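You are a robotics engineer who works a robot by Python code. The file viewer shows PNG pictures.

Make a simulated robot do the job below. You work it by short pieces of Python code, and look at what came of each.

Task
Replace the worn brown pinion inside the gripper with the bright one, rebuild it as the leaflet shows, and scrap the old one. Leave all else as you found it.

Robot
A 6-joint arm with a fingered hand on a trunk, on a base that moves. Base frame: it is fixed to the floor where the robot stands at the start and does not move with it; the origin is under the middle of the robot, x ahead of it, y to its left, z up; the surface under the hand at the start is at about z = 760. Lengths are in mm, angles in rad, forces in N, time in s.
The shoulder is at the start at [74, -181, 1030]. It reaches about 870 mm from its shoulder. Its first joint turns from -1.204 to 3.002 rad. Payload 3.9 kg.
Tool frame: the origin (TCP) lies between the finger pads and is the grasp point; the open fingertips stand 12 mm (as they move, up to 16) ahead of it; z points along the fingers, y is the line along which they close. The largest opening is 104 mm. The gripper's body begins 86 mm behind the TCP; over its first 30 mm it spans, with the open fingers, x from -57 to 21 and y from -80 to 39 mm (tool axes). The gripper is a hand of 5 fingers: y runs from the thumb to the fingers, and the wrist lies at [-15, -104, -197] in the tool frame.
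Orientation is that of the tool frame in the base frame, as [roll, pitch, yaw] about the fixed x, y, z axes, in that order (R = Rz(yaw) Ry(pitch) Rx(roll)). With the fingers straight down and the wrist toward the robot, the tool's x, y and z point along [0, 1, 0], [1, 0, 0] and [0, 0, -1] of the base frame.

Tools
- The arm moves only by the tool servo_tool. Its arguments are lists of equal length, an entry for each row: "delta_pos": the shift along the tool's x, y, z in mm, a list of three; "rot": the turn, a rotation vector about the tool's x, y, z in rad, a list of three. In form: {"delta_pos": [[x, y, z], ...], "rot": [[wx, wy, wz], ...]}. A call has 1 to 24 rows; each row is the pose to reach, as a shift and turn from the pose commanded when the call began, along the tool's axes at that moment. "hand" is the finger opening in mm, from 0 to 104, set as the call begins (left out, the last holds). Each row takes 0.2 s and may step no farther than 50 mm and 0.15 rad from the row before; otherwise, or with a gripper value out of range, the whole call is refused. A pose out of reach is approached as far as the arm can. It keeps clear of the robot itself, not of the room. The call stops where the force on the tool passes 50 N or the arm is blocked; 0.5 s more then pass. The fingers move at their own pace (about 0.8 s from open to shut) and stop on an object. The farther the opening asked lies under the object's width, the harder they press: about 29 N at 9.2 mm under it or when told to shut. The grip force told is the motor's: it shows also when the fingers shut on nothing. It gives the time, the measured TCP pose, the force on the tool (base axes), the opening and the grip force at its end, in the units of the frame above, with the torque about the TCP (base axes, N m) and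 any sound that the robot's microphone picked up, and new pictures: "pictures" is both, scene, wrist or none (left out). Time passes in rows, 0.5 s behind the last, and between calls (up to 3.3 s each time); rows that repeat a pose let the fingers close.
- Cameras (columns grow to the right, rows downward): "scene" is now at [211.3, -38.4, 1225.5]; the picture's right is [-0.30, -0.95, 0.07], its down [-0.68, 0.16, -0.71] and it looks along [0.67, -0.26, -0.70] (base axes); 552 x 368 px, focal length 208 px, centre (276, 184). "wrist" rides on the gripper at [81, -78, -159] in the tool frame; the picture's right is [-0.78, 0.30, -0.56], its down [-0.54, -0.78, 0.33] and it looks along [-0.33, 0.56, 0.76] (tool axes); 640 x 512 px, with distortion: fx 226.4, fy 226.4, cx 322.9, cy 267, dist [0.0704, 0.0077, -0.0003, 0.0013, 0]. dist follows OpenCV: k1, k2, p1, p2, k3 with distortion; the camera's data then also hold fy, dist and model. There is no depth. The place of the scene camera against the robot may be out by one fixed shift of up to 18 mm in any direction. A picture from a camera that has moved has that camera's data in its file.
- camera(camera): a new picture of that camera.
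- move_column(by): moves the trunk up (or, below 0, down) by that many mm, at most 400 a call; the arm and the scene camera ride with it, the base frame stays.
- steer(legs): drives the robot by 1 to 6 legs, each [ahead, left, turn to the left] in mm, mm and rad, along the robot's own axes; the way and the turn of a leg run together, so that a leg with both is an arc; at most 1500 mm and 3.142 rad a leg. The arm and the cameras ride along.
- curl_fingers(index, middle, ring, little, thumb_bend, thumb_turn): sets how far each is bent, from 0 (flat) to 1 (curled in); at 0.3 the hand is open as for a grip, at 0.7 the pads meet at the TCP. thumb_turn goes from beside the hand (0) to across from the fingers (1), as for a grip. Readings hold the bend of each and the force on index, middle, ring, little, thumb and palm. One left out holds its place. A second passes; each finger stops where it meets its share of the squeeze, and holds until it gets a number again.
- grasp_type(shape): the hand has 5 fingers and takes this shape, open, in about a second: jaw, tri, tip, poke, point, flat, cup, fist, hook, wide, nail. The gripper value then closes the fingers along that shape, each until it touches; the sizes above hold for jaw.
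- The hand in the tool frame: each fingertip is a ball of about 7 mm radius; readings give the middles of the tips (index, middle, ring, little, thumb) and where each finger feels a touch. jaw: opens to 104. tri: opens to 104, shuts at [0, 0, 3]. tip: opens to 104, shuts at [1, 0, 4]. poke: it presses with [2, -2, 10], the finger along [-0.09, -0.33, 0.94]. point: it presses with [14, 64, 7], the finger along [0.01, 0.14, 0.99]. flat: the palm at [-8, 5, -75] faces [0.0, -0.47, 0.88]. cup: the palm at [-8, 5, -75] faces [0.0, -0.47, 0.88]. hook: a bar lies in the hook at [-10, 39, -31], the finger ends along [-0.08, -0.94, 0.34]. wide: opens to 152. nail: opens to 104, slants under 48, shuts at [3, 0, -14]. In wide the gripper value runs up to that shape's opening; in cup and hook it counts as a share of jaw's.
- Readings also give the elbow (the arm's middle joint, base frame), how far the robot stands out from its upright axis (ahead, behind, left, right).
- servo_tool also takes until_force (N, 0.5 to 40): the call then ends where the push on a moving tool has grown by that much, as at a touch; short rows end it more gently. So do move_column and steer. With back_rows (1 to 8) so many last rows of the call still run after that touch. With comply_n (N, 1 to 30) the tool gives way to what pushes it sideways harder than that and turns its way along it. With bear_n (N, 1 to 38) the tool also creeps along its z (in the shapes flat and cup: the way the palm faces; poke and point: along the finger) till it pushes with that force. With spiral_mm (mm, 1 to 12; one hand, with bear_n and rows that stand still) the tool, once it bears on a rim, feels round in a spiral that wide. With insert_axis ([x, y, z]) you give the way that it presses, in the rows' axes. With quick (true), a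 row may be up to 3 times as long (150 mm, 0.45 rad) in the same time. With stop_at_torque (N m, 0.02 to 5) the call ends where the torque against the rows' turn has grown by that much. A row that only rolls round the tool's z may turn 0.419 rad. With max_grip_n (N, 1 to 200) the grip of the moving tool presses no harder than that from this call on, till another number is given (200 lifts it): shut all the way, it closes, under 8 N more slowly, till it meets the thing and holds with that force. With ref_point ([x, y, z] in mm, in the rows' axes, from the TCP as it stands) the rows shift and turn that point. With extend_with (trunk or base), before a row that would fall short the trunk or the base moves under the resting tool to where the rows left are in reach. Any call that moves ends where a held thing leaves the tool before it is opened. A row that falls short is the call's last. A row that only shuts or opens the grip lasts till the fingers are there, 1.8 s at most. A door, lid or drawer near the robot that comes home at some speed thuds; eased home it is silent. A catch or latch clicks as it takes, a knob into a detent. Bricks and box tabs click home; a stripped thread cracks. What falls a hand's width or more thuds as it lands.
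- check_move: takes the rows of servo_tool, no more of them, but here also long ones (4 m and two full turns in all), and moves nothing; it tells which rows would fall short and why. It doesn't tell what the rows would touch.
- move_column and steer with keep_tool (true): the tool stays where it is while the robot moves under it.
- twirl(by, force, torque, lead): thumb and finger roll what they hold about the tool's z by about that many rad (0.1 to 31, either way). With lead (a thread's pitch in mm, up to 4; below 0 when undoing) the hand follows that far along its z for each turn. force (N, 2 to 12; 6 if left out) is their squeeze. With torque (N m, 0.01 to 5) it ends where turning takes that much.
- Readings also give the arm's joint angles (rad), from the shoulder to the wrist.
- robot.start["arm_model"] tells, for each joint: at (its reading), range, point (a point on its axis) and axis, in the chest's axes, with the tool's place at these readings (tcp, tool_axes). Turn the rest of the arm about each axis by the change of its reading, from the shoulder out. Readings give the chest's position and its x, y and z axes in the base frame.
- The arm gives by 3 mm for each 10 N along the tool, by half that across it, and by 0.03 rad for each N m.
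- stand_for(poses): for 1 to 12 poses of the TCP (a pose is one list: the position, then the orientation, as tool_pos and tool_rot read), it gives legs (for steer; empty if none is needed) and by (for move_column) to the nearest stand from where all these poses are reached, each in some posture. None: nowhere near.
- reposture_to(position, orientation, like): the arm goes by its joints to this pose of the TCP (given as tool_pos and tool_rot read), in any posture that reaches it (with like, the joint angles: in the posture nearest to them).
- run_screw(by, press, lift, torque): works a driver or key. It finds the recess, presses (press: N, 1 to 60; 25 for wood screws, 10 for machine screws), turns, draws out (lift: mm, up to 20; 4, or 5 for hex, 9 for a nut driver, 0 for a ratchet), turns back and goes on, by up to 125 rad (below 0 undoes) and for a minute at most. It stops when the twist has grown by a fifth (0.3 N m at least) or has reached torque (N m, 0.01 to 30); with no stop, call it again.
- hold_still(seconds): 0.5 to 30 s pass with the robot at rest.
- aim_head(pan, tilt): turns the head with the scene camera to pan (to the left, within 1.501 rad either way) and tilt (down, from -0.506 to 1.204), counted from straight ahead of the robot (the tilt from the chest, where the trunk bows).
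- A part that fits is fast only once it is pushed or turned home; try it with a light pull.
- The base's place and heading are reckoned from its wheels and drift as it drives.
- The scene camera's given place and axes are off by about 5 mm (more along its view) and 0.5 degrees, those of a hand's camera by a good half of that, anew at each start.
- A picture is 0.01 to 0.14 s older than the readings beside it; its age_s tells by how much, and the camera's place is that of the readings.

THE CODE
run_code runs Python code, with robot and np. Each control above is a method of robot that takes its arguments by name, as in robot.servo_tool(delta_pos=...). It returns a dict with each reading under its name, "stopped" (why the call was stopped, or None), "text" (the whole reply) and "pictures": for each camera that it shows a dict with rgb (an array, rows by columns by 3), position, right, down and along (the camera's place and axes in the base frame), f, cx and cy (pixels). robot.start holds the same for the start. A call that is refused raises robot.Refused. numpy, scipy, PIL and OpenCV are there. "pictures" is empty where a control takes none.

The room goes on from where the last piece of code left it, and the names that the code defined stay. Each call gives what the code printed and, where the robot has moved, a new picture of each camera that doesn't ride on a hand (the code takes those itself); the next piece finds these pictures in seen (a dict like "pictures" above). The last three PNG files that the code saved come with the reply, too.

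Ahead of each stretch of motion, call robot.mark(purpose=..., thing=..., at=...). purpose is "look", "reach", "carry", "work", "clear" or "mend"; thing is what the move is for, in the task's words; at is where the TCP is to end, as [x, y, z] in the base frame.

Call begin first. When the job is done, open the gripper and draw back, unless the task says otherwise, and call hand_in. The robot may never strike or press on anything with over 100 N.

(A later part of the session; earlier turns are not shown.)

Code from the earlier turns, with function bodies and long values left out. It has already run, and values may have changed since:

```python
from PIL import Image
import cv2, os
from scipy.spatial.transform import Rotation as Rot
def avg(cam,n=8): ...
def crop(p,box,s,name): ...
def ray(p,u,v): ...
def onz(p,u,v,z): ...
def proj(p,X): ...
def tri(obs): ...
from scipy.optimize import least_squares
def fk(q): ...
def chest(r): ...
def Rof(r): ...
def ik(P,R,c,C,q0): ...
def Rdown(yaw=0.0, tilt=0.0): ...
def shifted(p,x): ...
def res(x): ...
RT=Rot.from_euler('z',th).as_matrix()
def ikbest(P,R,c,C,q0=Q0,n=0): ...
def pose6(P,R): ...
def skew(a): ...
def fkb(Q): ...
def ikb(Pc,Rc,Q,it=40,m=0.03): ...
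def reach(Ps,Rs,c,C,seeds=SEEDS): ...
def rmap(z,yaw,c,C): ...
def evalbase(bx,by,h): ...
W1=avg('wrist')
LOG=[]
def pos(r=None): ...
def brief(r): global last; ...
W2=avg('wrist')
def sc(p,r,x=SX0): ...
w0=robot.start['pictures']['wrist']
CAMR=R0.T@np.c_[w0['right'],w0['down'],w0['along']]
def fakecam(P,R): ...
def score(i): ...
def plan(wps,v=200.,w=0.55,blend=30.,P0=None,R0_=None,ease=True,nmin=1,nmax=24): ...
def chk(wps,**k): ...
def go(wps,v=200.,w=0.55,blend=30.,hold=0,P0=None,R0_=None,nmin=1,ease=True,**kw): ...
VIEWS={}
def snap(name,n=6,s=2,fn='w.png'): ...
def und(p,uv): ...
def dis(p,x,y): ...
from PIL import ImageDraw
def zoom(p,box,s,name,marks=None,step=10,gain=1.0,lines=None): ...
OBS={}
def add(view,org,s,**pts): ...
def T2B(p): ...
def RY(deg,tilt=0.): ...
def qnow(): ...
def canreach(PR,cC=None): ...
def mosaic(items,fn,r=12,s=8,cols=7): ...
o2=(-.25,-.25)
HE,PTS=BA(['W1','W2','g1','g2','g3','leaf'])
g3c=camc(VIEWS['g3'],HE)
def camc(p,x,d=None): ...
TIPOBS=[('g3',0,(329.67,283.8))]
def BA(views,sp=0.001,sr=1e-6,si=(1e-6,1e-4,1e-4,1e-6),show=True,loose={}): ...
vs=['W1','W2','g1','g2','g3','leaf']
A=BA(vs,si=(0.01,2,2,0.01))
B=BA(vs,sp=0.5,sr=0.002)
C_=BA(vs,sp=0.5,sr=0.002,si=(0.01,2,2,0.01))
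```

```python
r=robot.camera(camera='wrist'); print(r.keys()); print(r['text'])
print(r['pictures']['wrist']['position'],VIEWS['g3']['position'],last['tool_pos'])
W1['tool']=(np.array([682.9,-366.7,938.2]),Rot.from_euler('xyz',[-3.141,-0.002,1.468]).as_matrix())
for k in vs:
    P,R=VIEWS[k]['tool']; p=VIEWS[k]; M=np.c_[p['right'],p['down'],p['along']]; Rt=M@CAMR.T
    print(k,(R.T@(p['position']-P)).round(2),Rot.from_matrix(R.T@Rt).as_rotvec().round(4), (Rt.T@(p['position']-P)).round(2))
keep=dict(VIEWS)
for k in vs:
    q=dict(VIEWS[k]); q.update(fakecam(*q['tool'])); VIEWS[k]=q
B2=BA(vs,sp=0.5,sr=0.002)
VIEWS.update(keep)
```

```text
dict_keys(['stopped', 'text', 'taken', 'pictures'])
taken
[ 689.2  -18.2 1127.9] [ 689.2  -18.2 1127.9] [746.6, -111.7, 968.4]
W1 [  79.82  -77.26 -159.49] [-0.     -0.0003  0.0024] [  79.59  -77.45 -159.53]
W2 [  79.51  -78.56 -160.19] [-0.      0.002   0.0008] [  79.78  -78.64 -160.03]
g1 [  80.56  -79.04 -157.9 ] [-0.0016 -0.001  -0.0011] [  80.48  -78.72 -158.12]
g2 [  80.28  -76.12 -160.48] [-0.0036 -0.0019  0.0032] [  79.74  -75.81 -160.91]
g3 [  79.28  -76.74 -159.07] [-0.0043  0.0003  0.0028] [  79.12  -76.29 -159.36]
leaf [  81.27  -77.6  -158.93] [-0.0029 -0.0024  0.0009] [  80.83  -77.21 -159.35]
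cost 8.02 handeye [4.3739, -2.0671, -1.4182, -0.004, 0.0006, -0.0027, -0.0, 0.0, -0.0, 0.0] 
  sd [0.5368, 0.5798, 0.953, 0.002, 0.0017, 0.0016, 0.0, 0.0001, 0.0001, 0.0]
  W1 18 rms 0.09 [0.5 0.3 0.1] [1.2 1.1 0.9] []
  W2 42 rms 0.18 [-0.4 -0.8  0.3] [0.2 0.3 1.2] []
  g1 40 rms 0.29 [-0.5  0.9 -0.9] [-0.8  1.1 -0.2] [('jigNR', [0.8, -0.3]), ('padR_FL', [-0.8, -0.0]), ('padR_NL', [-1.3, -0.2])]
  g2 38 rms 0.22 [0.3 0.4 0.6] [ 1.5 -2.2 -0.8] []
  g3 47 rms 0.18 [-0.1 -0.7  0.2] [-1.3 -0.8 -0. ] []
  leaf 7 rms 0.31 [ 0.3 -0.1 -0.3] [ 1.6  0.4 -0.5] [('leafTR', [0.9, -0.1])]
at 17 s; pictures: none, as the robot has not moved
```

```python
NOMt=np.array([80.3,-77.6,-159.3]); NOMR=Rot.from_rotvec([-0.0018,-0.0003,0.0013]).as_matrix()@CAMR
def toolest(p):
    P,R=p['tool']; M=np.c_[p['right'],p['down'],p['along']]; R2=M@NOMR.T; P2=p['position']-R2@NOMt
    return (P+P2)/2, Rot.from_matrix([R,R2]).mean().as_matrix()
def cam_at(P,R,x):
    M=R@Rot.from_rotvec(x[3:6]).as_matrix()@NOMR; p={k:w0[k] for k in('f','fy','cx','cy','dist')}
    p['cx']=p['cx']-0.5; p['cy']=p['cy']-0.5
    p.update(position=P+R@(NOMt+x[:3]),right=M[:,0],down=M[:,1],along=M[:,2]); return p
def pert(PR,d): return PR[0]+d[:3],Rot.from_rotvec(d[3:6]).as_matrix()@PR[1]
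SP0=dict(ox=751.,oy=-71.,psi=-0.21,a=40.,b=65.,zc=851.5,sa=31.,sb=55.,zs=854.5,zh=862.,pa=11.,pb=9.,pcR=35.,pcL=35.,zp=929.5,t1=20.,t2=31.,t3=16.,t4=35.,zt=863.,f1=10.,f2=26.,fb=9.,zf=876.,zj=770.,j1=-82.,j2=86.,j3=-99.,j4=99.,zl=837.,lx=-61.,ly=45.,zle=844.,shx=-77.,shy=58.,zsh=816.)
def struct(s):
    L={}
    for n,sx,sy in(('FL',1,1),('FR',1,-1),('NR',-1,-1),('NL',-1,1)):
        L['cov'+n]=(sx*s['a'],sy*s['b'],s['zc']); L['sc'+n]=(sx*s['sa'],sy*s['sb'],s['zs'])
        L['padR_'+n]=(sx*s['pa'],-s['pcR']+sy*s['pb'],s['zp']); L['padL_'+n]=(sx*s['pa'],s['pcL']+sy*s['pb'],s['zp'])
        L['tabN_'+n]=(-s['t1'] if sx>0 else -s['t2'],-s['t3'] if sy>0 else -s['t4'],s['zt']); L['tabF_'+n]=(s['t2'] if sx>0 else s['t1'],s['t4'] if sy>0 else s['t3'],s['zt'])
        L['fiR_'+n]=(s['f2'] if sx>0 else -s['f1'],-s['pcR']+sy*s['fb'],s['zf']); L['fiL_'+n]=(s['f1'] if sx>0 else -s['f2'],s['pcL']+sy*s['fb'],s['zf'])
        L['jig'+n]=(s['j2'] if sx>0 else s['j1'],s['j4'] if sy>0 else s['j3'],s['zj'])
    L['hub']=(0,0,s['zh']); L['lampL']=(s['lx'],s['ly'],s['zl']); L['lampR']=(s['lx'],-s['ly'],s['zl']); L['lens']=(s['lx'],0,s['zle']); L['shelfNR']=(s['shx'],-s['shy'],s['zsh']); L['shelfNL']=(s['shx'],s['shy'],s['zsh'])
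    return L
def G2B(p,s=None):
    s=s or SP; return np.asarray(p,float)@Rot.from_euler('z',s['psi']).as_matrix().T+[s['ox'],s['oy'],0]
def B2G(p,s=None):
    s=s or SP; return (np.asarray(p,float)-[s['ox'],s['oy'],0])@Rot.from_euler('z',s['psi']).as_matrix()
HE=np.array([6.,-2,-1.4,0,0,0])
def BA2(views,sp=0.5,sr=0.0012):
    sk=list(SP0); sn=set(struct(SP0)); TE={k:toolest(VIEWS[k]) for k in views}
    free=[n for n,o in OBS.items() if n not in sn and len([k for k in o if k in views])>1]
    X0=np.array([tri([(cam_at(*TE[k],HE),*uv) for k,uv in OBS[n].items() if k in views])[0] for n in free])
    names=free+[n for n in OBS if n in sn]
    ob={k:([i for i,n in enumerate(names) if k in OBS[n]],np.array([OBS[n][k] for n in names if k in OBS[n]])) for k in views}
    nv=len(views); sg=np.r_[5,5,5,.007,.007,.007,np.tile([sp]*3+[sr]*3,nv),[0.2 if k=='psi' else 20 for k in sk]]; m=len(sg); s0=np.array([SP0[k] for k in sk])
    def un(z):
        y=z[:m]*sg; s=dict(zip(sk,s0+y[6+6*nv:])); L=struct(s)
        return y[:6],y[6:6+6*nv].reshape(nv,6),s,np.vstack([z[m:].reshape(-1,3),G2B([L[n] for n in names[len(free):]],s)])
    hi=[names.index(n) for n in('h1','h2','h3','h4')]
    def f(z):
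        x,D,s,X=un(z); out=[z[:m]*0.3,(X[hi,2]-X[hi,2].mean())*2]
        for j,k in enumerate(views):
            ii,uv=ob[k]; e=(proj(cam_at(*pert(TE[k],D[j]),x),X[ii])-uv).ravel(); out.append(np.sign(e)*np.sqrt(2*0.16*(np.sqrt(1+e*e/0.16)-1)))
        for k,i,uv in TIPOBS: out.append(0.7*(proj(cam_at(np.zeros(3),np.eye(3),x),VIEWS[k]['tips'][i])[0]-uv))
        return np.concatenate(out)
    r=least_squares(f,np.r_[np.zeros(m),X0.ravel()],method='lm')
    x,D,s,X=un(r.x); cov=np.linalg.inv(r.jac.T@r.jac)*0.3**2; sd=np.sqrt(np.diag(cov))[:m]*sg
    print('cost',round(r.cost,2),'HE',x.round(4).tolist(),'sd',sd[:6].round(4).tolist(), 'sd o',sd[6+6*nv:][:6].round(3))
    for j,k in enumerate(views):
        ii,uv=ob[k]; e=proj(cam_at(*pert(TE[k],D[j]),x),X[ii])-uv; print(' ',k,len(ii),'rms',np.sqrt((e**2).mean()).round(2),D[j,:3].round(1),(D[j,3:]*1e3).round(1),[(names[i],a.round(1).tolist()) for i,a in zip(ii,e) if np.abs(a).max()>0.8])
        VIEWS[k]['best']=pert(TE[k],D[j])
    print({k:round(float(v),4 if k=='psi' else 1) for k,v in s.items()})
    return x,s,dict(zip(names,X))
HE,SP,PTS=BA2(vs)
def CAM(k):
    p=VIEWS[k]; q=cam_at(*p.get('best',None) or toolest(p),HE); q['rgb']=p['rgb']; return q
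for n in ['ring1','ring2','newp','h1','h2','h3','h4','drvtop','brdNL','brdFL']: print(n,PTS[n].round(1),B2G(PTS[n]).round(1))
```

```text
cost 12.2 HE [6.7062, -2.0053, -2.3542, -0.005, -0.0022, -0.0037] sd [0.4611, 0.4662, 0.6477, 0.001, 0.0011, 0.0013] sd o [0.582 0.42  0.001 0.108 0.141 0.889]
  W1 18 rms 0.13 [ 0.4  0.2 -0.1] [0.7 0.2 0.6] []
  W2 42 rms 0.31 [-0.1 -0.5  0.3] [-0.6 -0.8  0.3] [('tabF_NL', [-1.5, -0.5])]
  g1 40 rms 0.36 [-0.4  0.8 -0.2] [-0.5 -0.2 -0.8] [('jigNR', [0.9, -0.1]), ('padR_NL', [-1.4, -0.2]), ('fiR_FL', [0.9, -0.0]), ('tabF_FR', [-0.6, -0.9])]
  g2 40 rms 0.26 [0.1 0.3 0.1] [-0.4  0.7  0.3] [('leafBR', [-1.0, 0.1])]
  g3 47 rms 0.26 [-0.3 -0.6  0.1] [ 0.1 -0.6  0.6] [('padL_NR', [0.9, -0.3])]
  leaf 7 rms 0.33 [ 0.3 -0.2 -0.4] [ 0.5 -0.3 -0.8] [('leafTR', [0.9, -0.2])]
{'ox': 751.9, 'oy': -71.4, 'psi': -0.2006, 'a': 40.2, 'b': 65.1, 'zc': 852.5, 'sa': 31.0, 'sb': 55.0, 'zs': 855.7, 'zh': 862.2, 'pa': 11.3, 'pb': 9.3, 'pcR': 34.9, 'pcL': 35.1, 'zp': 931.1, 't1': 20.5, 't2': 31.6, 't3': 16.2, 't4': 35.6, 'zt': 863.5, 'f1': 9.3, 'f2': 25.4, 'fb': 8.6, 'zf': 877.6, 'zj': 772.0, 'j1': -83.6, 'j2': 84.3, 'j3': -99.2, 'j4': 99.0, 'zl': 839.4, 'lx': -62.2, 'ly': 44.7, 'zle': 847.1, 'shx': -77.8, 'shy': 57.9, 'zsh': 816.4}
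ring1 [ 641.  -236.1  783.4] [ -75.9 -183.5  783.4]
ring2 [ 630.9 -285.1  783.3] [ -76.  -233.6  783.3]
newp [ 605.  -412.7  793.7] [ -76.  -363.8  793.7]
h1 [ 589.  -490.3  792.2] [ -76.2 -443.   792.2]
h2 [ 580.  -534.7  792.2] [ -76.1 -488.3  792.2]
h3 [ 570.9 -578.5  792.2] [ -76.4 -533.   792.2]
h4 [ 562.  -622.3  792.2] [ -76.3 -577.8  792.2]
drvtop [ 927.1 -406.1  993.7] [ 238.4 -293.1  993.7]
brdNL [ 594.6 -191.7  766.5] [-130.2 -149.2  766.5]
brdFL [1012.1 -278.2  769.7] [ 296.1 -150.8  769.7]
at 17 s; pictures: none, as the robot has not moved
```

```python
def RG(deg=0.,tilt=0.): return Rot.from_euler('z',SP['psi']).as_matrix()@Rdown(np.radians(deg),np.radians(tilt))
tc=cam_at(np.zeros(3),np.eye(3),HE)
def onx(u,v,x=0.):
    o,d=ray(tc,u,v); return (o+d*(x-o[0])/d[0]).round(1)
print('thumb IP pin',onx(150+957/6,240+680/6,8),'IP centre',onx(150+985/6,240+700/6),'MCP',onx(150+1170/6,240+725/6),'index DIP',onx(150+1130/6,240+205/6))
CMD=list(VIEWS['g3']['best'])
def mv(wps,v=200.,w=0.55,blend=30.,hold=0,nmin=1,ease=True,quiet=False,**kw):
    """move along waypoints, chained on the commanded pose"""
    global CMD
    dp,dr,ab=plan(wps,v,w,blend,CMD[0],CMD[1],nmin=nmin,ease=ease,nmax=24-hold)
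    dp+=[dp[-1]]*hold; dr+=[dr[-1]]*hold
    r=robot.servo_tool(delta_pos=dp,rot=dr,**kw); LOG.append(r['text']); return after(r,ab[-1],rebase=any(k in kw for k in('bear_n','comply_n')))
def after(r,tgt=None,rebase=False):
    global CMD,last
    last=r
    if r['stopped'] or rebase or tgt is None: CMD=[pos(r),Rof(r)]
    else: CMD=[np.array(tgt[0]),np.array(tgt[1])]
    Rg=Rot.from_euler('z',SP['psi']).as_matrix()
    e='' if tgt is None else f" err {((pos(r)-tgt[0])@Rg).round(1)} {(Rot.from_matrix(Rof(r)@tgt[1].T).as_rotvec()@Rg*1e3).round(0)}"
    print(f"t{r['time_s']} G{B2G(pos(r)).round(1)}{e} F{(np.array(r['force'])@Rg).round(1)} M{(np.array(r['moment'])@Rg).round(2)} w{r['grip_width']} gf{r['grasp_force']} ff{r['finger forces']}"+(f"  STOPPED: {r['stopped']}" if r['stopped'] else ''))
    ex={k:v for k,v in r.items() if k not in robot.start and not k.startswith('joints allow')}
    if ex: print('   extra:',ex)
    return r
def chk2(wps,**k):
    dp,dr,ab=plan(wps,P0=CMD[0],R0_=CMD[1],**k); r=robot.check_move(delta_pos=dp,rot=dr); ok='every row is in reach' in r['text']
    if not ok: print(len(dp),'rows:',r['text'])
    return ok
def curl(**k):
    r=robot.curl_fingers(**k); after(r,CMD); print('   tips',r['fingertips'],r['bend']); return r
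def mark(purpose,thing,P): robot.mark(purpose=purpose,thing=thing,at=[round(float(a),1) for a in P])
mark("reach","right gripper finger",G2B((8,-35,874.6)))
r=curl(middle=0.25,ring=0.25,little=0.25)
p=snap('t',fn=None); zoom(p,(150,200,400,440),5,'a.png')
```

```text
thumb IP pin [  8.  -39.7 -15.3] IP centre [  0.  -38.4  -8.9] MCP [  0.  -42.2 -45.9] index DIP [ 0.  39.2 -5.6]
t18.7 G[  3.  -40.3 968.6] err [-0.2  1.5  0.1] [-2. -0.  1.] F[-0.1  0.2  1. ] M[-0.   -0.03  0.01] w50.5 gf0.0 ff[0.0, 0.0, 0.0, 0.0, 0.0, 0.0]
   extra: {'mean force': [0.02, 0.07, -0.05]}
   tips [[0.1, 31.4, 4.6], [-9.7, 11.4, -19.8], [-25.6, 5.5, -26.3], [-38.1, 1.4, -37.3], [-0.4, -32.5, 2.8]] [0.5, 0.76, 0.78, 0.8, 0.51, 1.0]
at 19 s; pictures: scene, a.png
```

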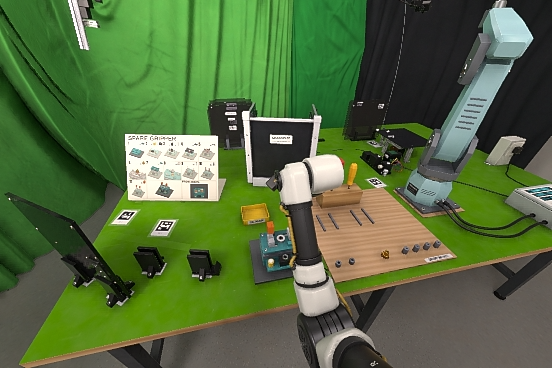

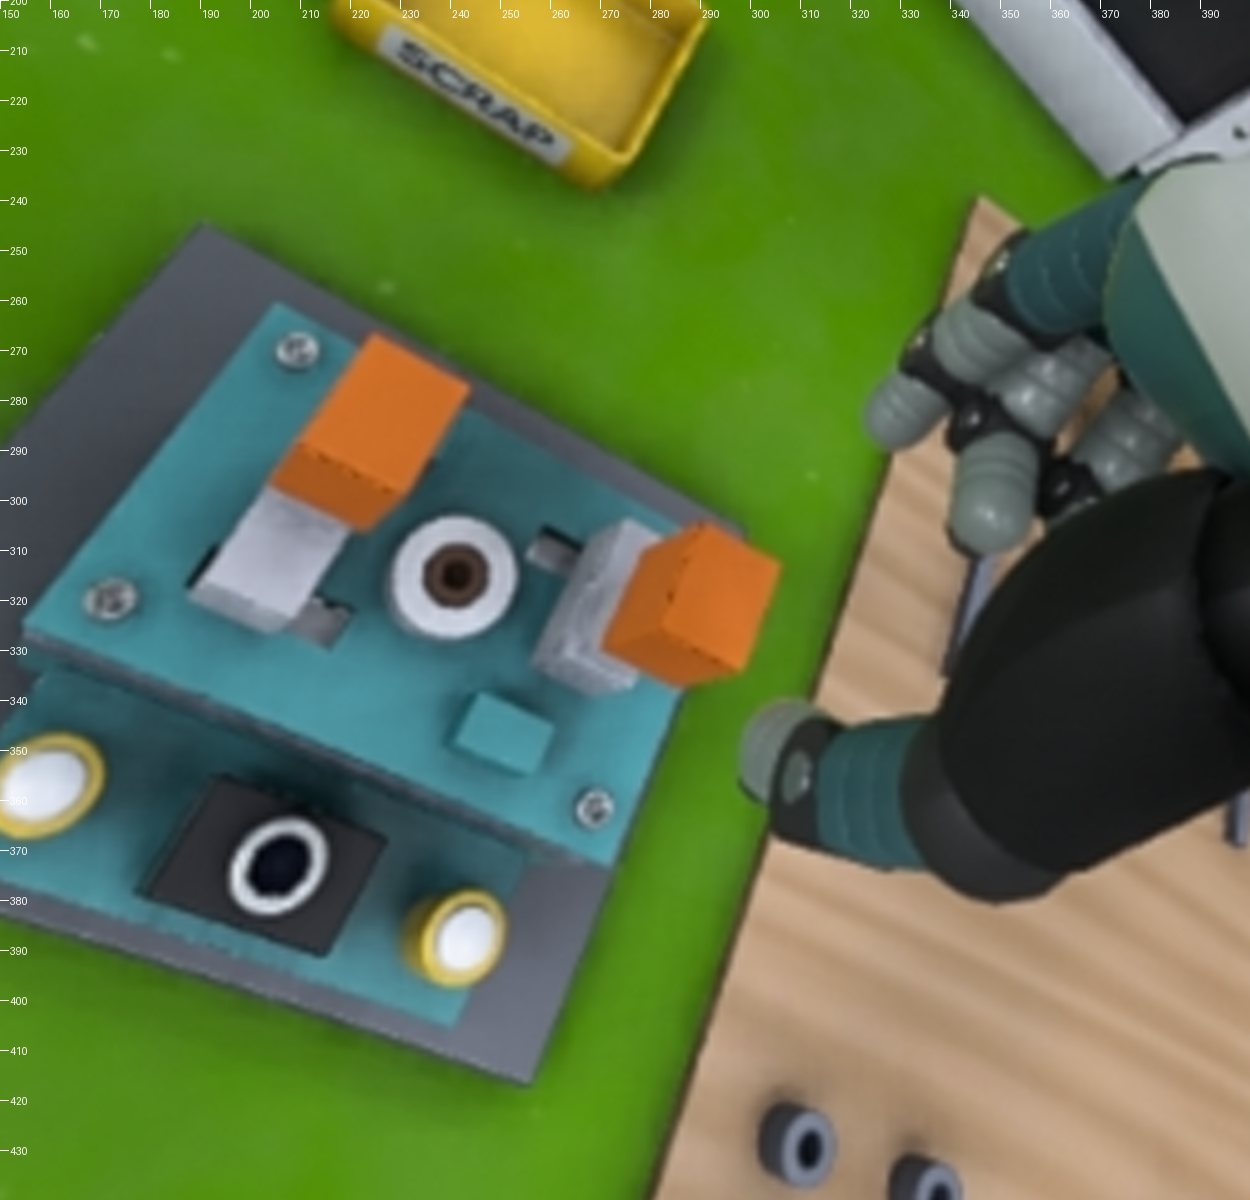

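```python
print(r['text'])
p=snap('t',fn=None); zoom(p,(150,200,400,440),5,'a.png')
```

```text
time_s: 18.7
tool_pos: [746.8, -111.5, 968.6]
tool_rot: [-3.139, 0.0, 1.357]
force: [-0.1, 0.2, 1.0]
mean force: [0.02, 0.07, -0.05]
moment: [-0.01, -0.03, 0.01]
grip_width: 50.5
grasp_force: 0.0
shape: fingers
bend: [0.5, 0.76, 0.78, 0.8, 0.51, 1.0]
finger forces: [0.0, 0.0, 0.0, 0.0, 0.0, 0.0]
fingertips: [[0.1, 31.4, 4.6], [-9.7, 11.4, -19.8], [-25.6, 5.5, -26.3], [-38.1, 1.4, -37.3], [-0.4, -32.5, 2.8]]
joint angles: [0.674, 0.012, 0.0, 1.899, -0.056, -1.866, 0.07]
elbow: [447.5, -21.6, 939.5]
trunk travel left (down, up): [-300.0, 157.0]
robot x, y, heading: [228.5, 186.4, -0.109]
stands out: [610.0, 323.0, 296.0, 310.0]
chest position: [216.2, 185.4, 1195.2]
chest axes: [[0.9923, -0.1034, -0.068], [0.1038, 0.9946, 0.0021], [0.0674, -0.0091, 0.9977]]
head pan, tilt: [-0.312, 0.539]
at 19 s; pictures: a.png
```

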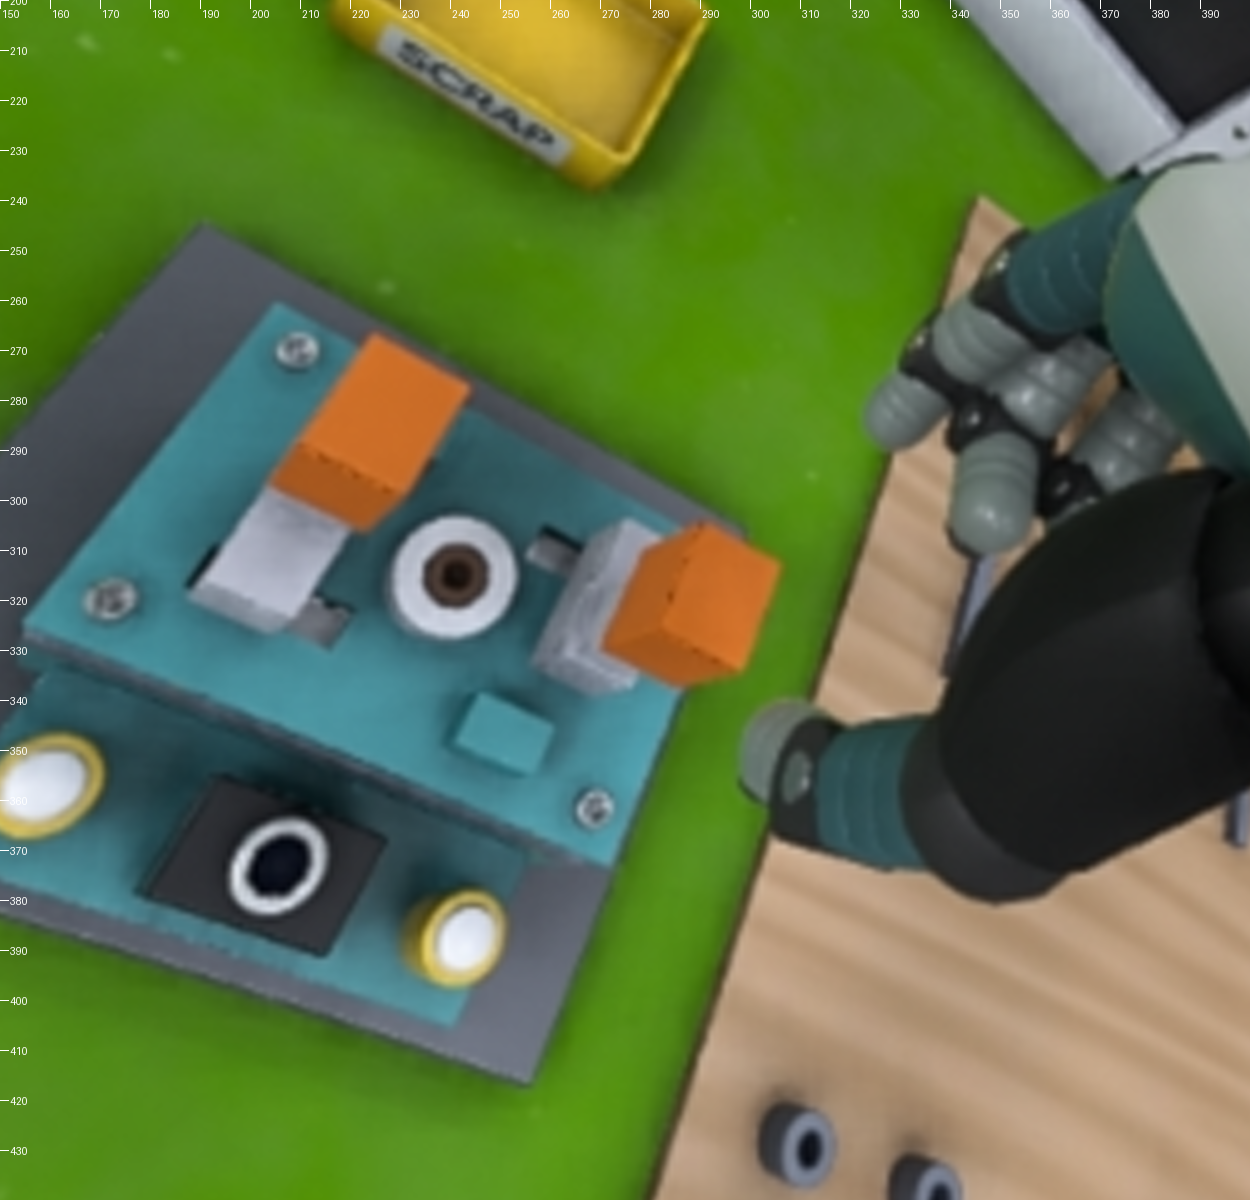

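```python
r=mv([(G2B((8.5,-35,950)),RG(0))],v=60); print(r['fingertips'],r['bend'])
```

```text
t19.9 G[  9.  -34.4 949.4] err [ 0.5  0.6 -0.6] [ 0.  5. -3.] F[-0.   0.7  0. ] M[-0.02  0.05  0.  ] w50.5 gf0.1 ff[0.0, 0.0, 0.0, 0.0, 0.0, 0.0]
[[0.1, 31.4, 4.6], [-10.8, 47.4, -2.1], [-26.8, 36.7, -8.1], [-39.4, 23.8, -21.7], [-0.4, -32.5, 2.8]] [0.5, 0.41, 0.51, 0.63, 0.51, 1.0]
at 20 s; pictures: scene
```

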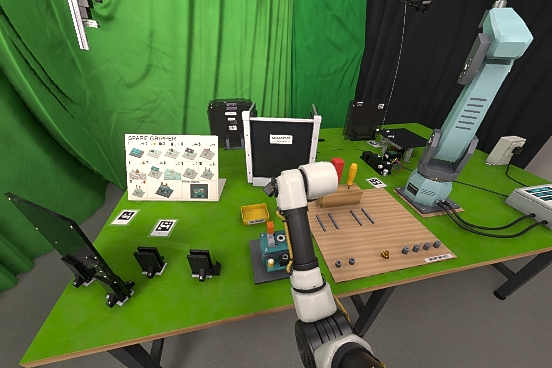

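```python
def boxlines(x0,x1,y0,y1,z0,z1):
    c=lambda z:[(x0,y0,z),(x1,y0,z),(x1,y1,z),(x0,y1,z),(x0,y0,z)]
    return [c(z0),c(z1)]+[[(x,y,z0),(x,y,z1)] for x in(x0,x1) for y in(y0,y1)]
def circ(x,y,z,r,n=24): return [(x+r*np.cos(a),y+r*np.sin(a),z) for a in np.linspace(0,2*np.pi,n+1)]
def dens(l,n=6): 
    l=np.array(l,float); return np.vstack([np.linspace(l[i],l[i+1],n) for i in range(len(l)-1)])
def over(k,L,box,s,fn,gain=1.0):
    cm=CAM(k); zoom(cm,box,s,fn,lines=[proj(cm,G2B(dens(l))) for l in L],gain=gain)
COV=[[(-40,-65,852.5),(40,-65,852.5),(40,65,852.5),(-40,65,852.5),(-40,-65,852.5)]]+[circ(a,b,855.7,4,10) for a in(-31,31) for b in(-55,55)]
r=mv([(G2B((8.5,-35,888)),RG(0))],v=90); print(r['fingertips'])
p=snap('f1',fn=None); over('f1',COV,(130,220,390,440),5,'a.png')
```

```text
t21.4 G[  8.1 -35.6 886.6] err [-0.4 -0.6 -1.4] [ 2.  5. -3.] F[ 0.5 -0.2 -0.6] M[ 0.03  0.03 -0.01] w50.5 gf0.1 ff[0.1, 0.1, 0.0, 0.0, 0.1, 0.0]
[[0.1, 31.4, 4.6], [-10.8, 66.2, 3.0], [-27.4, 61.4, -0.2], [-41.7, 45.1, -15.8], [-0.4, -32.5, 2.8]]
at 21 s; pictures: scene, a.png
```

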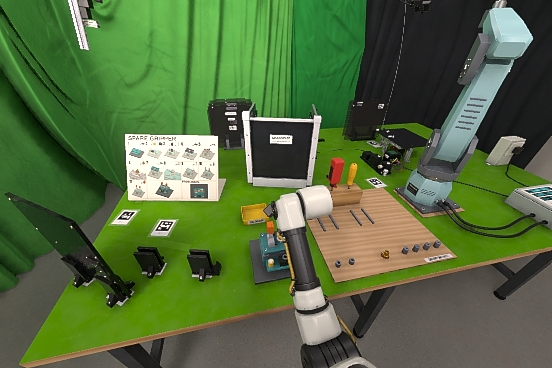

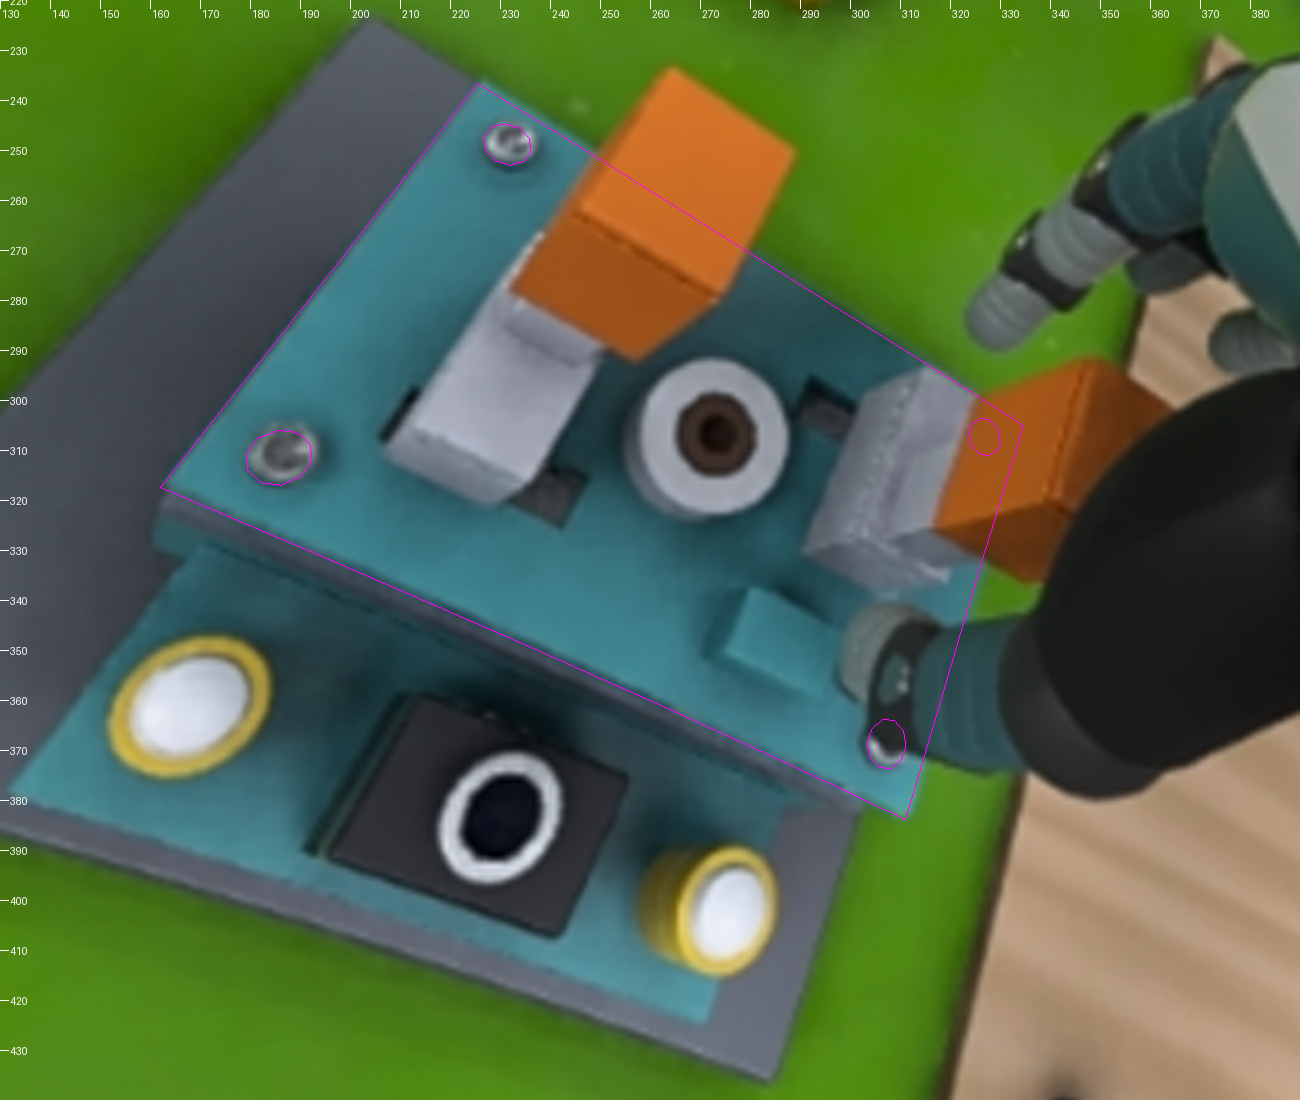

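```python
r=mv([(G2B((8.5,-35,875.3)),RG(0))],v=25,until_force=3)
if not r['stopped']:
    r=curl(index=0.7,thumb_bend=0.7)
p=snap('f2',fn=None); zoom(p,(200,230,400,410),6,'a.png')
```

```text
t22.9 G[  8.5 -35.6 876.7] err [ 0.  -0.6  1.4] [ 0.  5. -3.] F[ 0.7  0.1 -0.4] M[-0.01 -0.01 -0.03] w50.2 gf0.1 ff[0.0, 0.0, 0.0, 0.0, 0.1, 0.1]  STOPPED: stopped in row 4: the force on the tool changed by as much as was asked; the commanded pose now lies on the row's line, as far along as the tool got
   extra: {'stopped in row 4': "the force on the tool changed by as much as was asked; the commanded pose now lies on the row's line, as far along as the tool got"}
at 23 s; pictures: scene, a.png
```

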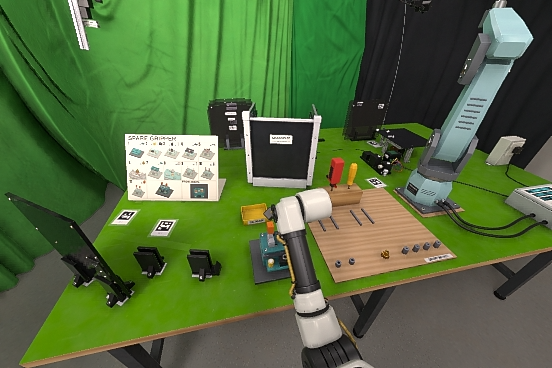

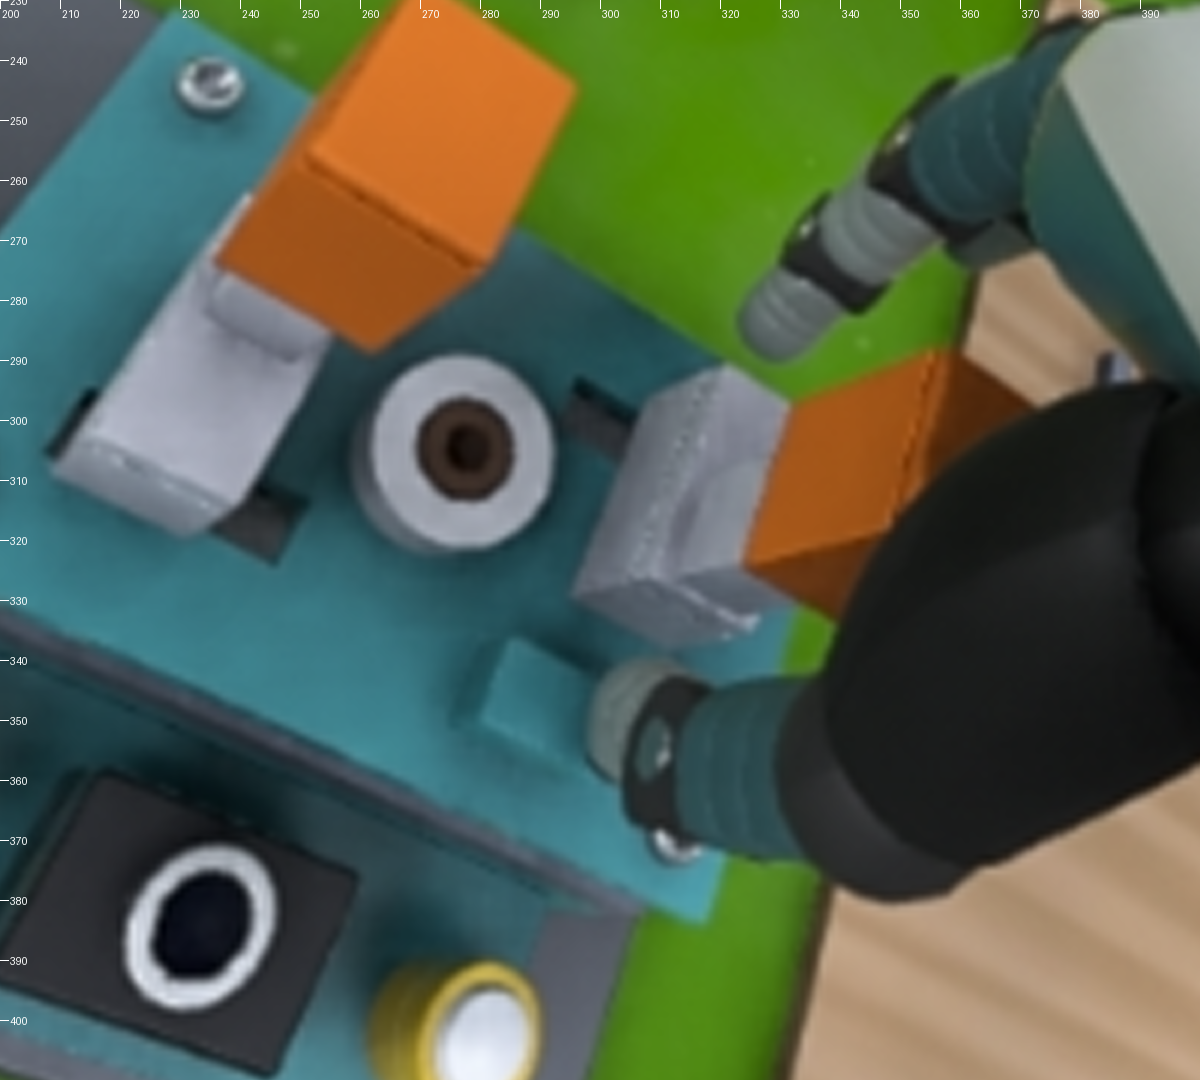

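```python
CMD=[G2B((8.5,-35,877.2)),RG(0)]
r=curl(index=0.7,thumb_bend=0.7); print(r['text'])
p=snap('f2',fn=None); zoom(p,(200,230,400,410),6,'a.png')
```

```text
t24.2 G[  4.1 -36.8 878.5] err [-4.4 -1.8  1.3] [-1.  6. -6.] F[-7.3 -0.2  4. ] M[ 0.03  0.06 -0.07] w29.3 gf12.4 ff[8.2, 0.1, 0.0, 0.0, 15.5, 0.0]
   extra: {'mean force': [-4.3, 0.02, 2.78], 'touch': [[10.9, 20.9, 8.6], None, None, None, [1.6, -13.0, 5.6]]}
   tips [[10.0, 25.5, 8.3], [-10.8, 66.2, 3.0], [-28.5, 65.8, -1.9], [-44.8, 60.8, -21.8], [2.3, -18.4, 6.3]] [0.52, 0.25, 0.25, 0.25, 0.36, 1.0]
time_s: 24.2
tool_pos: [748.6, -108.2, 878.5]
tool_rot: [-3.136, 0.001, 1.364]
force: [-7.2, 1.3, 4.0]
mean force: [-4.3, 0.02, 2.78]
moment: [0.04, 0.05, -0.07]
grip_width: 29.3
grasp_force: 12.4
shape: fingers
bend: [0.52, 0.25, 0.25, 0.25, 0.36, 1.0]
finger forces: [8.2, 0.1, 0.0, 0.0, 15.5, 0.0]
fingertips: [[10.0, 25.5, 8.3], [-10.8, 66.2, 3.0], [-28.5, 65.8, -1.9], [-44.8, 60.8, -21.8], [2.3, -18.4, 6.3]]
touch: [[10.9, 20.9, 8.6], -, -, -, [1.6, -13.0, 5.6]]
joint angles: [0.506, -0.003, 0.0, 1.815, -0.068, -1.616, 0.079]
elbow: [404.5, -12.4, 908.3]
trunk travel left (down, up): [-300.0, 157.0]
robot x, y, heading: [228.4, 186.4, -0.109]
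stands out: [631.0, 323.0, 296.0, 304.0]
chest position: [215.6, 187.1, 1196.1]
chest axes: [[0.9924, -0.1035, -0.0661], [0.1039, 0.9946, 0.0019], [0.0656, -0.0088, 0.9978]]
head pan, tilt: [-0.312, 0.539]
at 24 s; pictures: scene, a.png
```

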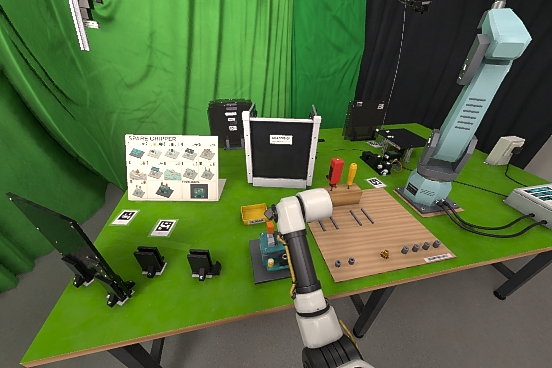

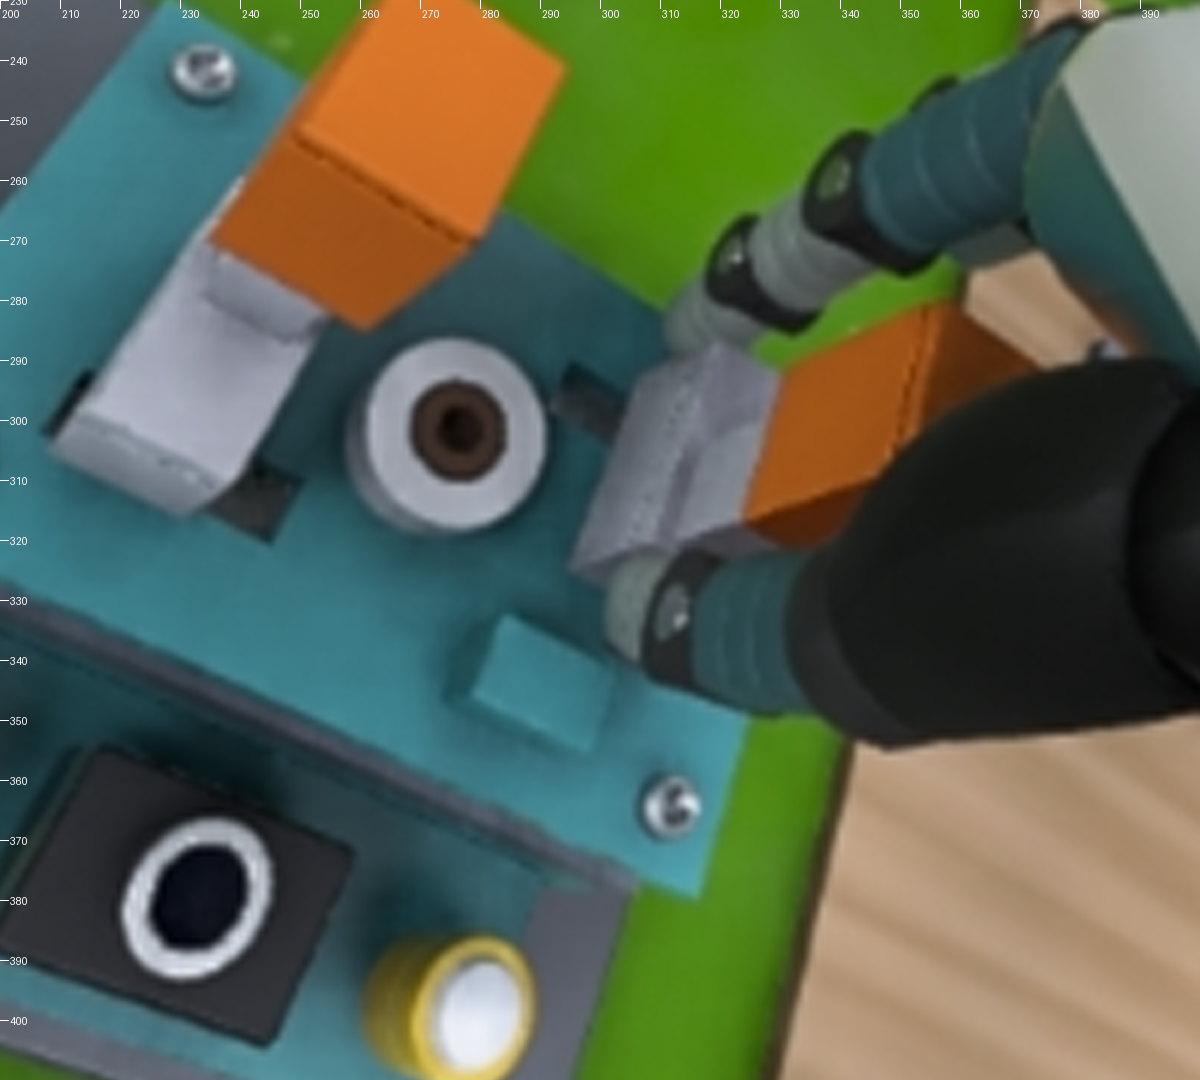

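```python
mark("mend","right gripper finger",G2B((8.5,-39,877.2)))
r=curl(index=0.5,thumb_bend=0.54)
p=snap('t',fn=None); zoom(p,(200,230,400,410),6,'a.png')
```

```text
t25.5 G[  8.1 -35.3 877.5] err [-0.4 -0.3  0.3] [-1.  6. -4.] F[ 0.7  0.1 -0.2] M[-0.01 -0.   -0.03] w50.9 gf0.0 ff[0.0, 0.0, 0.1, 0.0, 0.0, 0.0]
   extra: {'mean force': [-1.26, 0.25, 1.21]}
   tips [[6.9, 32.9, 5.7], [-10.8, 66.2, 3.0], [-28.5, 65.8, -1.9], [-44.8, 60.8, -21.8], [0.1, -32.6, 0.0]] [0.49, 0.25, 0.25, 0.25, 0.5, 0.99]
at 26 s; pictures: scene, a.png
```

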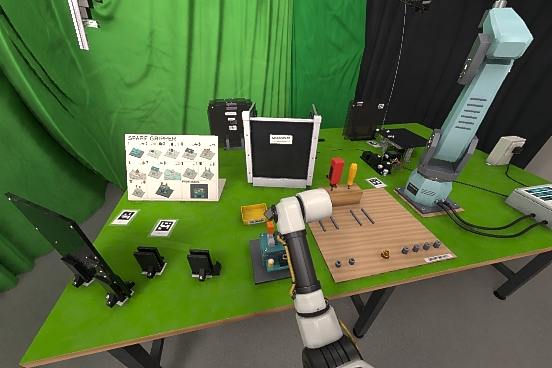

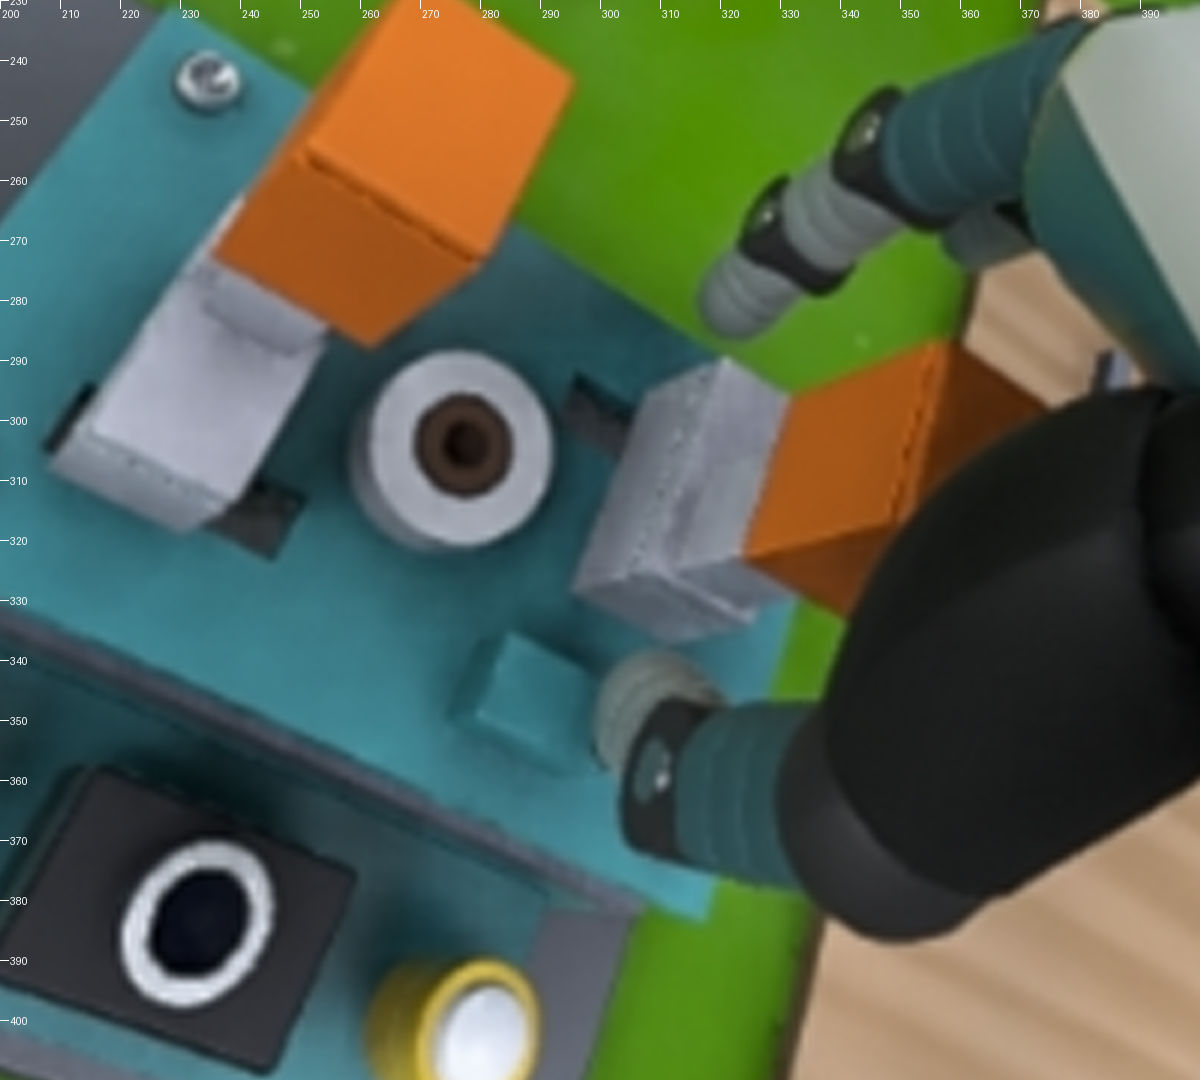

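```python
cN,CN=chest(last); hd=last['robot x, y, heading'][2]; Rh=Rot.from_euler('z',hd).as_matrix(); b0=np.array([*last['robot x, y, heading'][:2],0])
def chest_at(z,x=-30,pitch=0.0,db=(0,0,0)): 
    Rh2=Rot.from_euler('z',hd+db[2]).as_matrix()
    return b0+Rh@[db[0],db[1],0]+Rh2@[x,-2,z], Rh2@Rot.from_euler('y',pitch).as_matrix()
pts={'R':(12,-35,878),'Rup':(12,-35,950),'L':(-5,35,878),'Lup':(-5,35,950),'b1':(0,-190,790),'b1up':(0,-190,900),'b2':(0,-260,790),'b3':(30,-190,790),'b4':(-20,-300,790)}
for z in (1250,1300,1345):
    for x,pi in((-30,0),(-12,0.06)):
        Q,e=canreach([(G2B(p),RG(90)) for p in pts.values()],chest_at(z,x,pi)); print(z,x,dict(zip(pts,e.round().tolist())),Q[1].round(2),Q[3].round(2))
```

```text
1250 -30 {'R': 0.0, 'Rup': 0.0, 'L': 0.0, 'Lup': 3.0, 'b1': 33.0, 'b1up': 0.0, 'b2': 76.0, 'b3': 61.0, 'b4': 87.0} [ 0.85  0.24  1.21  0.9  -1.97 -1.26] [ 0.78  0.1   1.37  0.81 -1.98 -1.15]
1250 -12 {'R': 0.0, 'Rup': 6.0, 'L': 0.0, 'Lup': 14.0, 'b1': 6.0, 'b1up': 0.0, 'b2': 60.0, 'b3': 45.0, 'b4': 72.0} [ 0.85  0.27  1.33  0.95 -1.98 -1.2 ] [ 0.79  0.11  1.48  0.84 -1.98 -1.1 ]
1300 -30 {'R': 0.0, 'Rup': 0.0, 'L': 0.0, 'Lup': 0.0, 'b1': 57.0, 'b1up': 3.0, 'b2': 92.0, 'b3': 78.0, 'b4': 102.0} [ 0.81  0.23  1.11  0.85 -1.87 -1.36] [ 0.73  0.09  1.29  0.77 -1.89 -1.24]
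1300 -12 {'R': 0.0, 'Rup': 0.0, 'L': 0.0, 'Lup': 0.0, 'b1': 41.0, 'b1up': 0.0, 'b2': 81.0, 'b3': 68.0, 'b4': 93.0} [ 0.8   0.25  1.25  0.9  -1.91 -1.3 ] [ 0.73  0.1   1.4   0.79 -1.93 -1.2 ]
1345 -30 {'R': 0.0, 'Rup': 0.0, 'L': 0.0, 'Lup': 0.0, 'b1': 78.0, 'b1up': 27.0, 'b2': 108.0, 'b3': 94.0, 'b4': 123.0} [ 0.8   0.21  0.99  0.82 -1.77 -1.45] [ 0.71  0.08  1.18  0.74 -1.79 -1.33]
1345 -12 {'R': 0.0, 'Rup': 0.0, 'L': 0.0, 'Lup': 0.0, 'b1': 63.0, 'b1up': 4.0, 'b2': 99.0, 'b3': 85.0, 'b4': 110.0} [ 0.78  0.23  1.15  0.86 -1.82 -1.39] [ 0.7   0.09  1.31  0.76 -1.83 -1.28]
at 26 s; pictures: none, as the robot has not moved
```

```python
mark("mend","right gripper finger",G2B((12,-35,950)))
mv([(G2B((8.5,-35,950)),RG(0))],v=140)
r=after(robot.move_column(by=105,keep_tool=True)); print(r['chest position'],r['chest axes'],r['trunk travel left (down, up)'])
r=after(robot.grasp_type(shape='tri')); print(r['fingertips'])
W=[(G2B((12,-35,950)),RG(90))]
if chk2(W):
    r=mv(W,w=0.68,hand=34); print(r['fingertips'],r['joint angles'])
p=snap('f3',fn=None); over('f3',COV,(130,220,430,460),4,'a.png')
```

```text
t26.9 G[  8.4 -35.  949.2] err [-0.1  0.  -0.8] [-1.  5. -4.] F[ 0.7 -0.4  0.3] M[-0.01 -0.02  0.01] w50.6 gf0.1 ff[0.0, 0.1, 0.0, 0.0, 0.0, 0.0]
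t29.2 G[  9.1 -34.9 948.1] F[-0.3  0.4  0.1] M[ 0.01  0.01 -0.01] w50.6 gf0.0 ff[0.1, 0.0, 0.1, 0.1, 0.0, 0.1]
[200.7, 187.0, 1300.6] [[0.9946, -0.1037, -0.01], [0.1038, 0.9946, 0.0021], [0.0098, -0.0031, 0.9999]] [-405.0, 52.0]
t30.1 G[  7.7 -35.4 950.5] F[-0.1 -0.2 -0.2] M[-0.01 -0.02  0.  ] w94.8 gf0.0 ff[0.0, 0.1, 0.0, 0.1, 0.0, 0.1]
[[8.6, 57.2, 3.1], [-9.1, 59.6, 4.7], [-24.9, -8.2, -49.5], [-35.3, -8.8, -55.2], [-0.6, -58.9, 2.3]]
t33.2 G[ 12.7 -34.8 950.3] err [0.7 0.2 0.3] [-1. -0.  8.] F[-1.  -0.2  0. ] M[-0.01  0.04  0.  ] w34.7 gf0.1 ff[0.1, 0.0, 0.1, 0.0, 0.0, 0.0]
[[9.5, 23.7, 3.8], [-8.8, 23.9, 4.4], [-25.0, -6.5, -54.9], [-36.4, -7.8, -61.8], [-0.3, -25.0, 2.5]] [0.801, 0.234, 0.0, 1.168, 0.86, -1.888, -1.335]
at 33 s; pictures: scene, a.png
```

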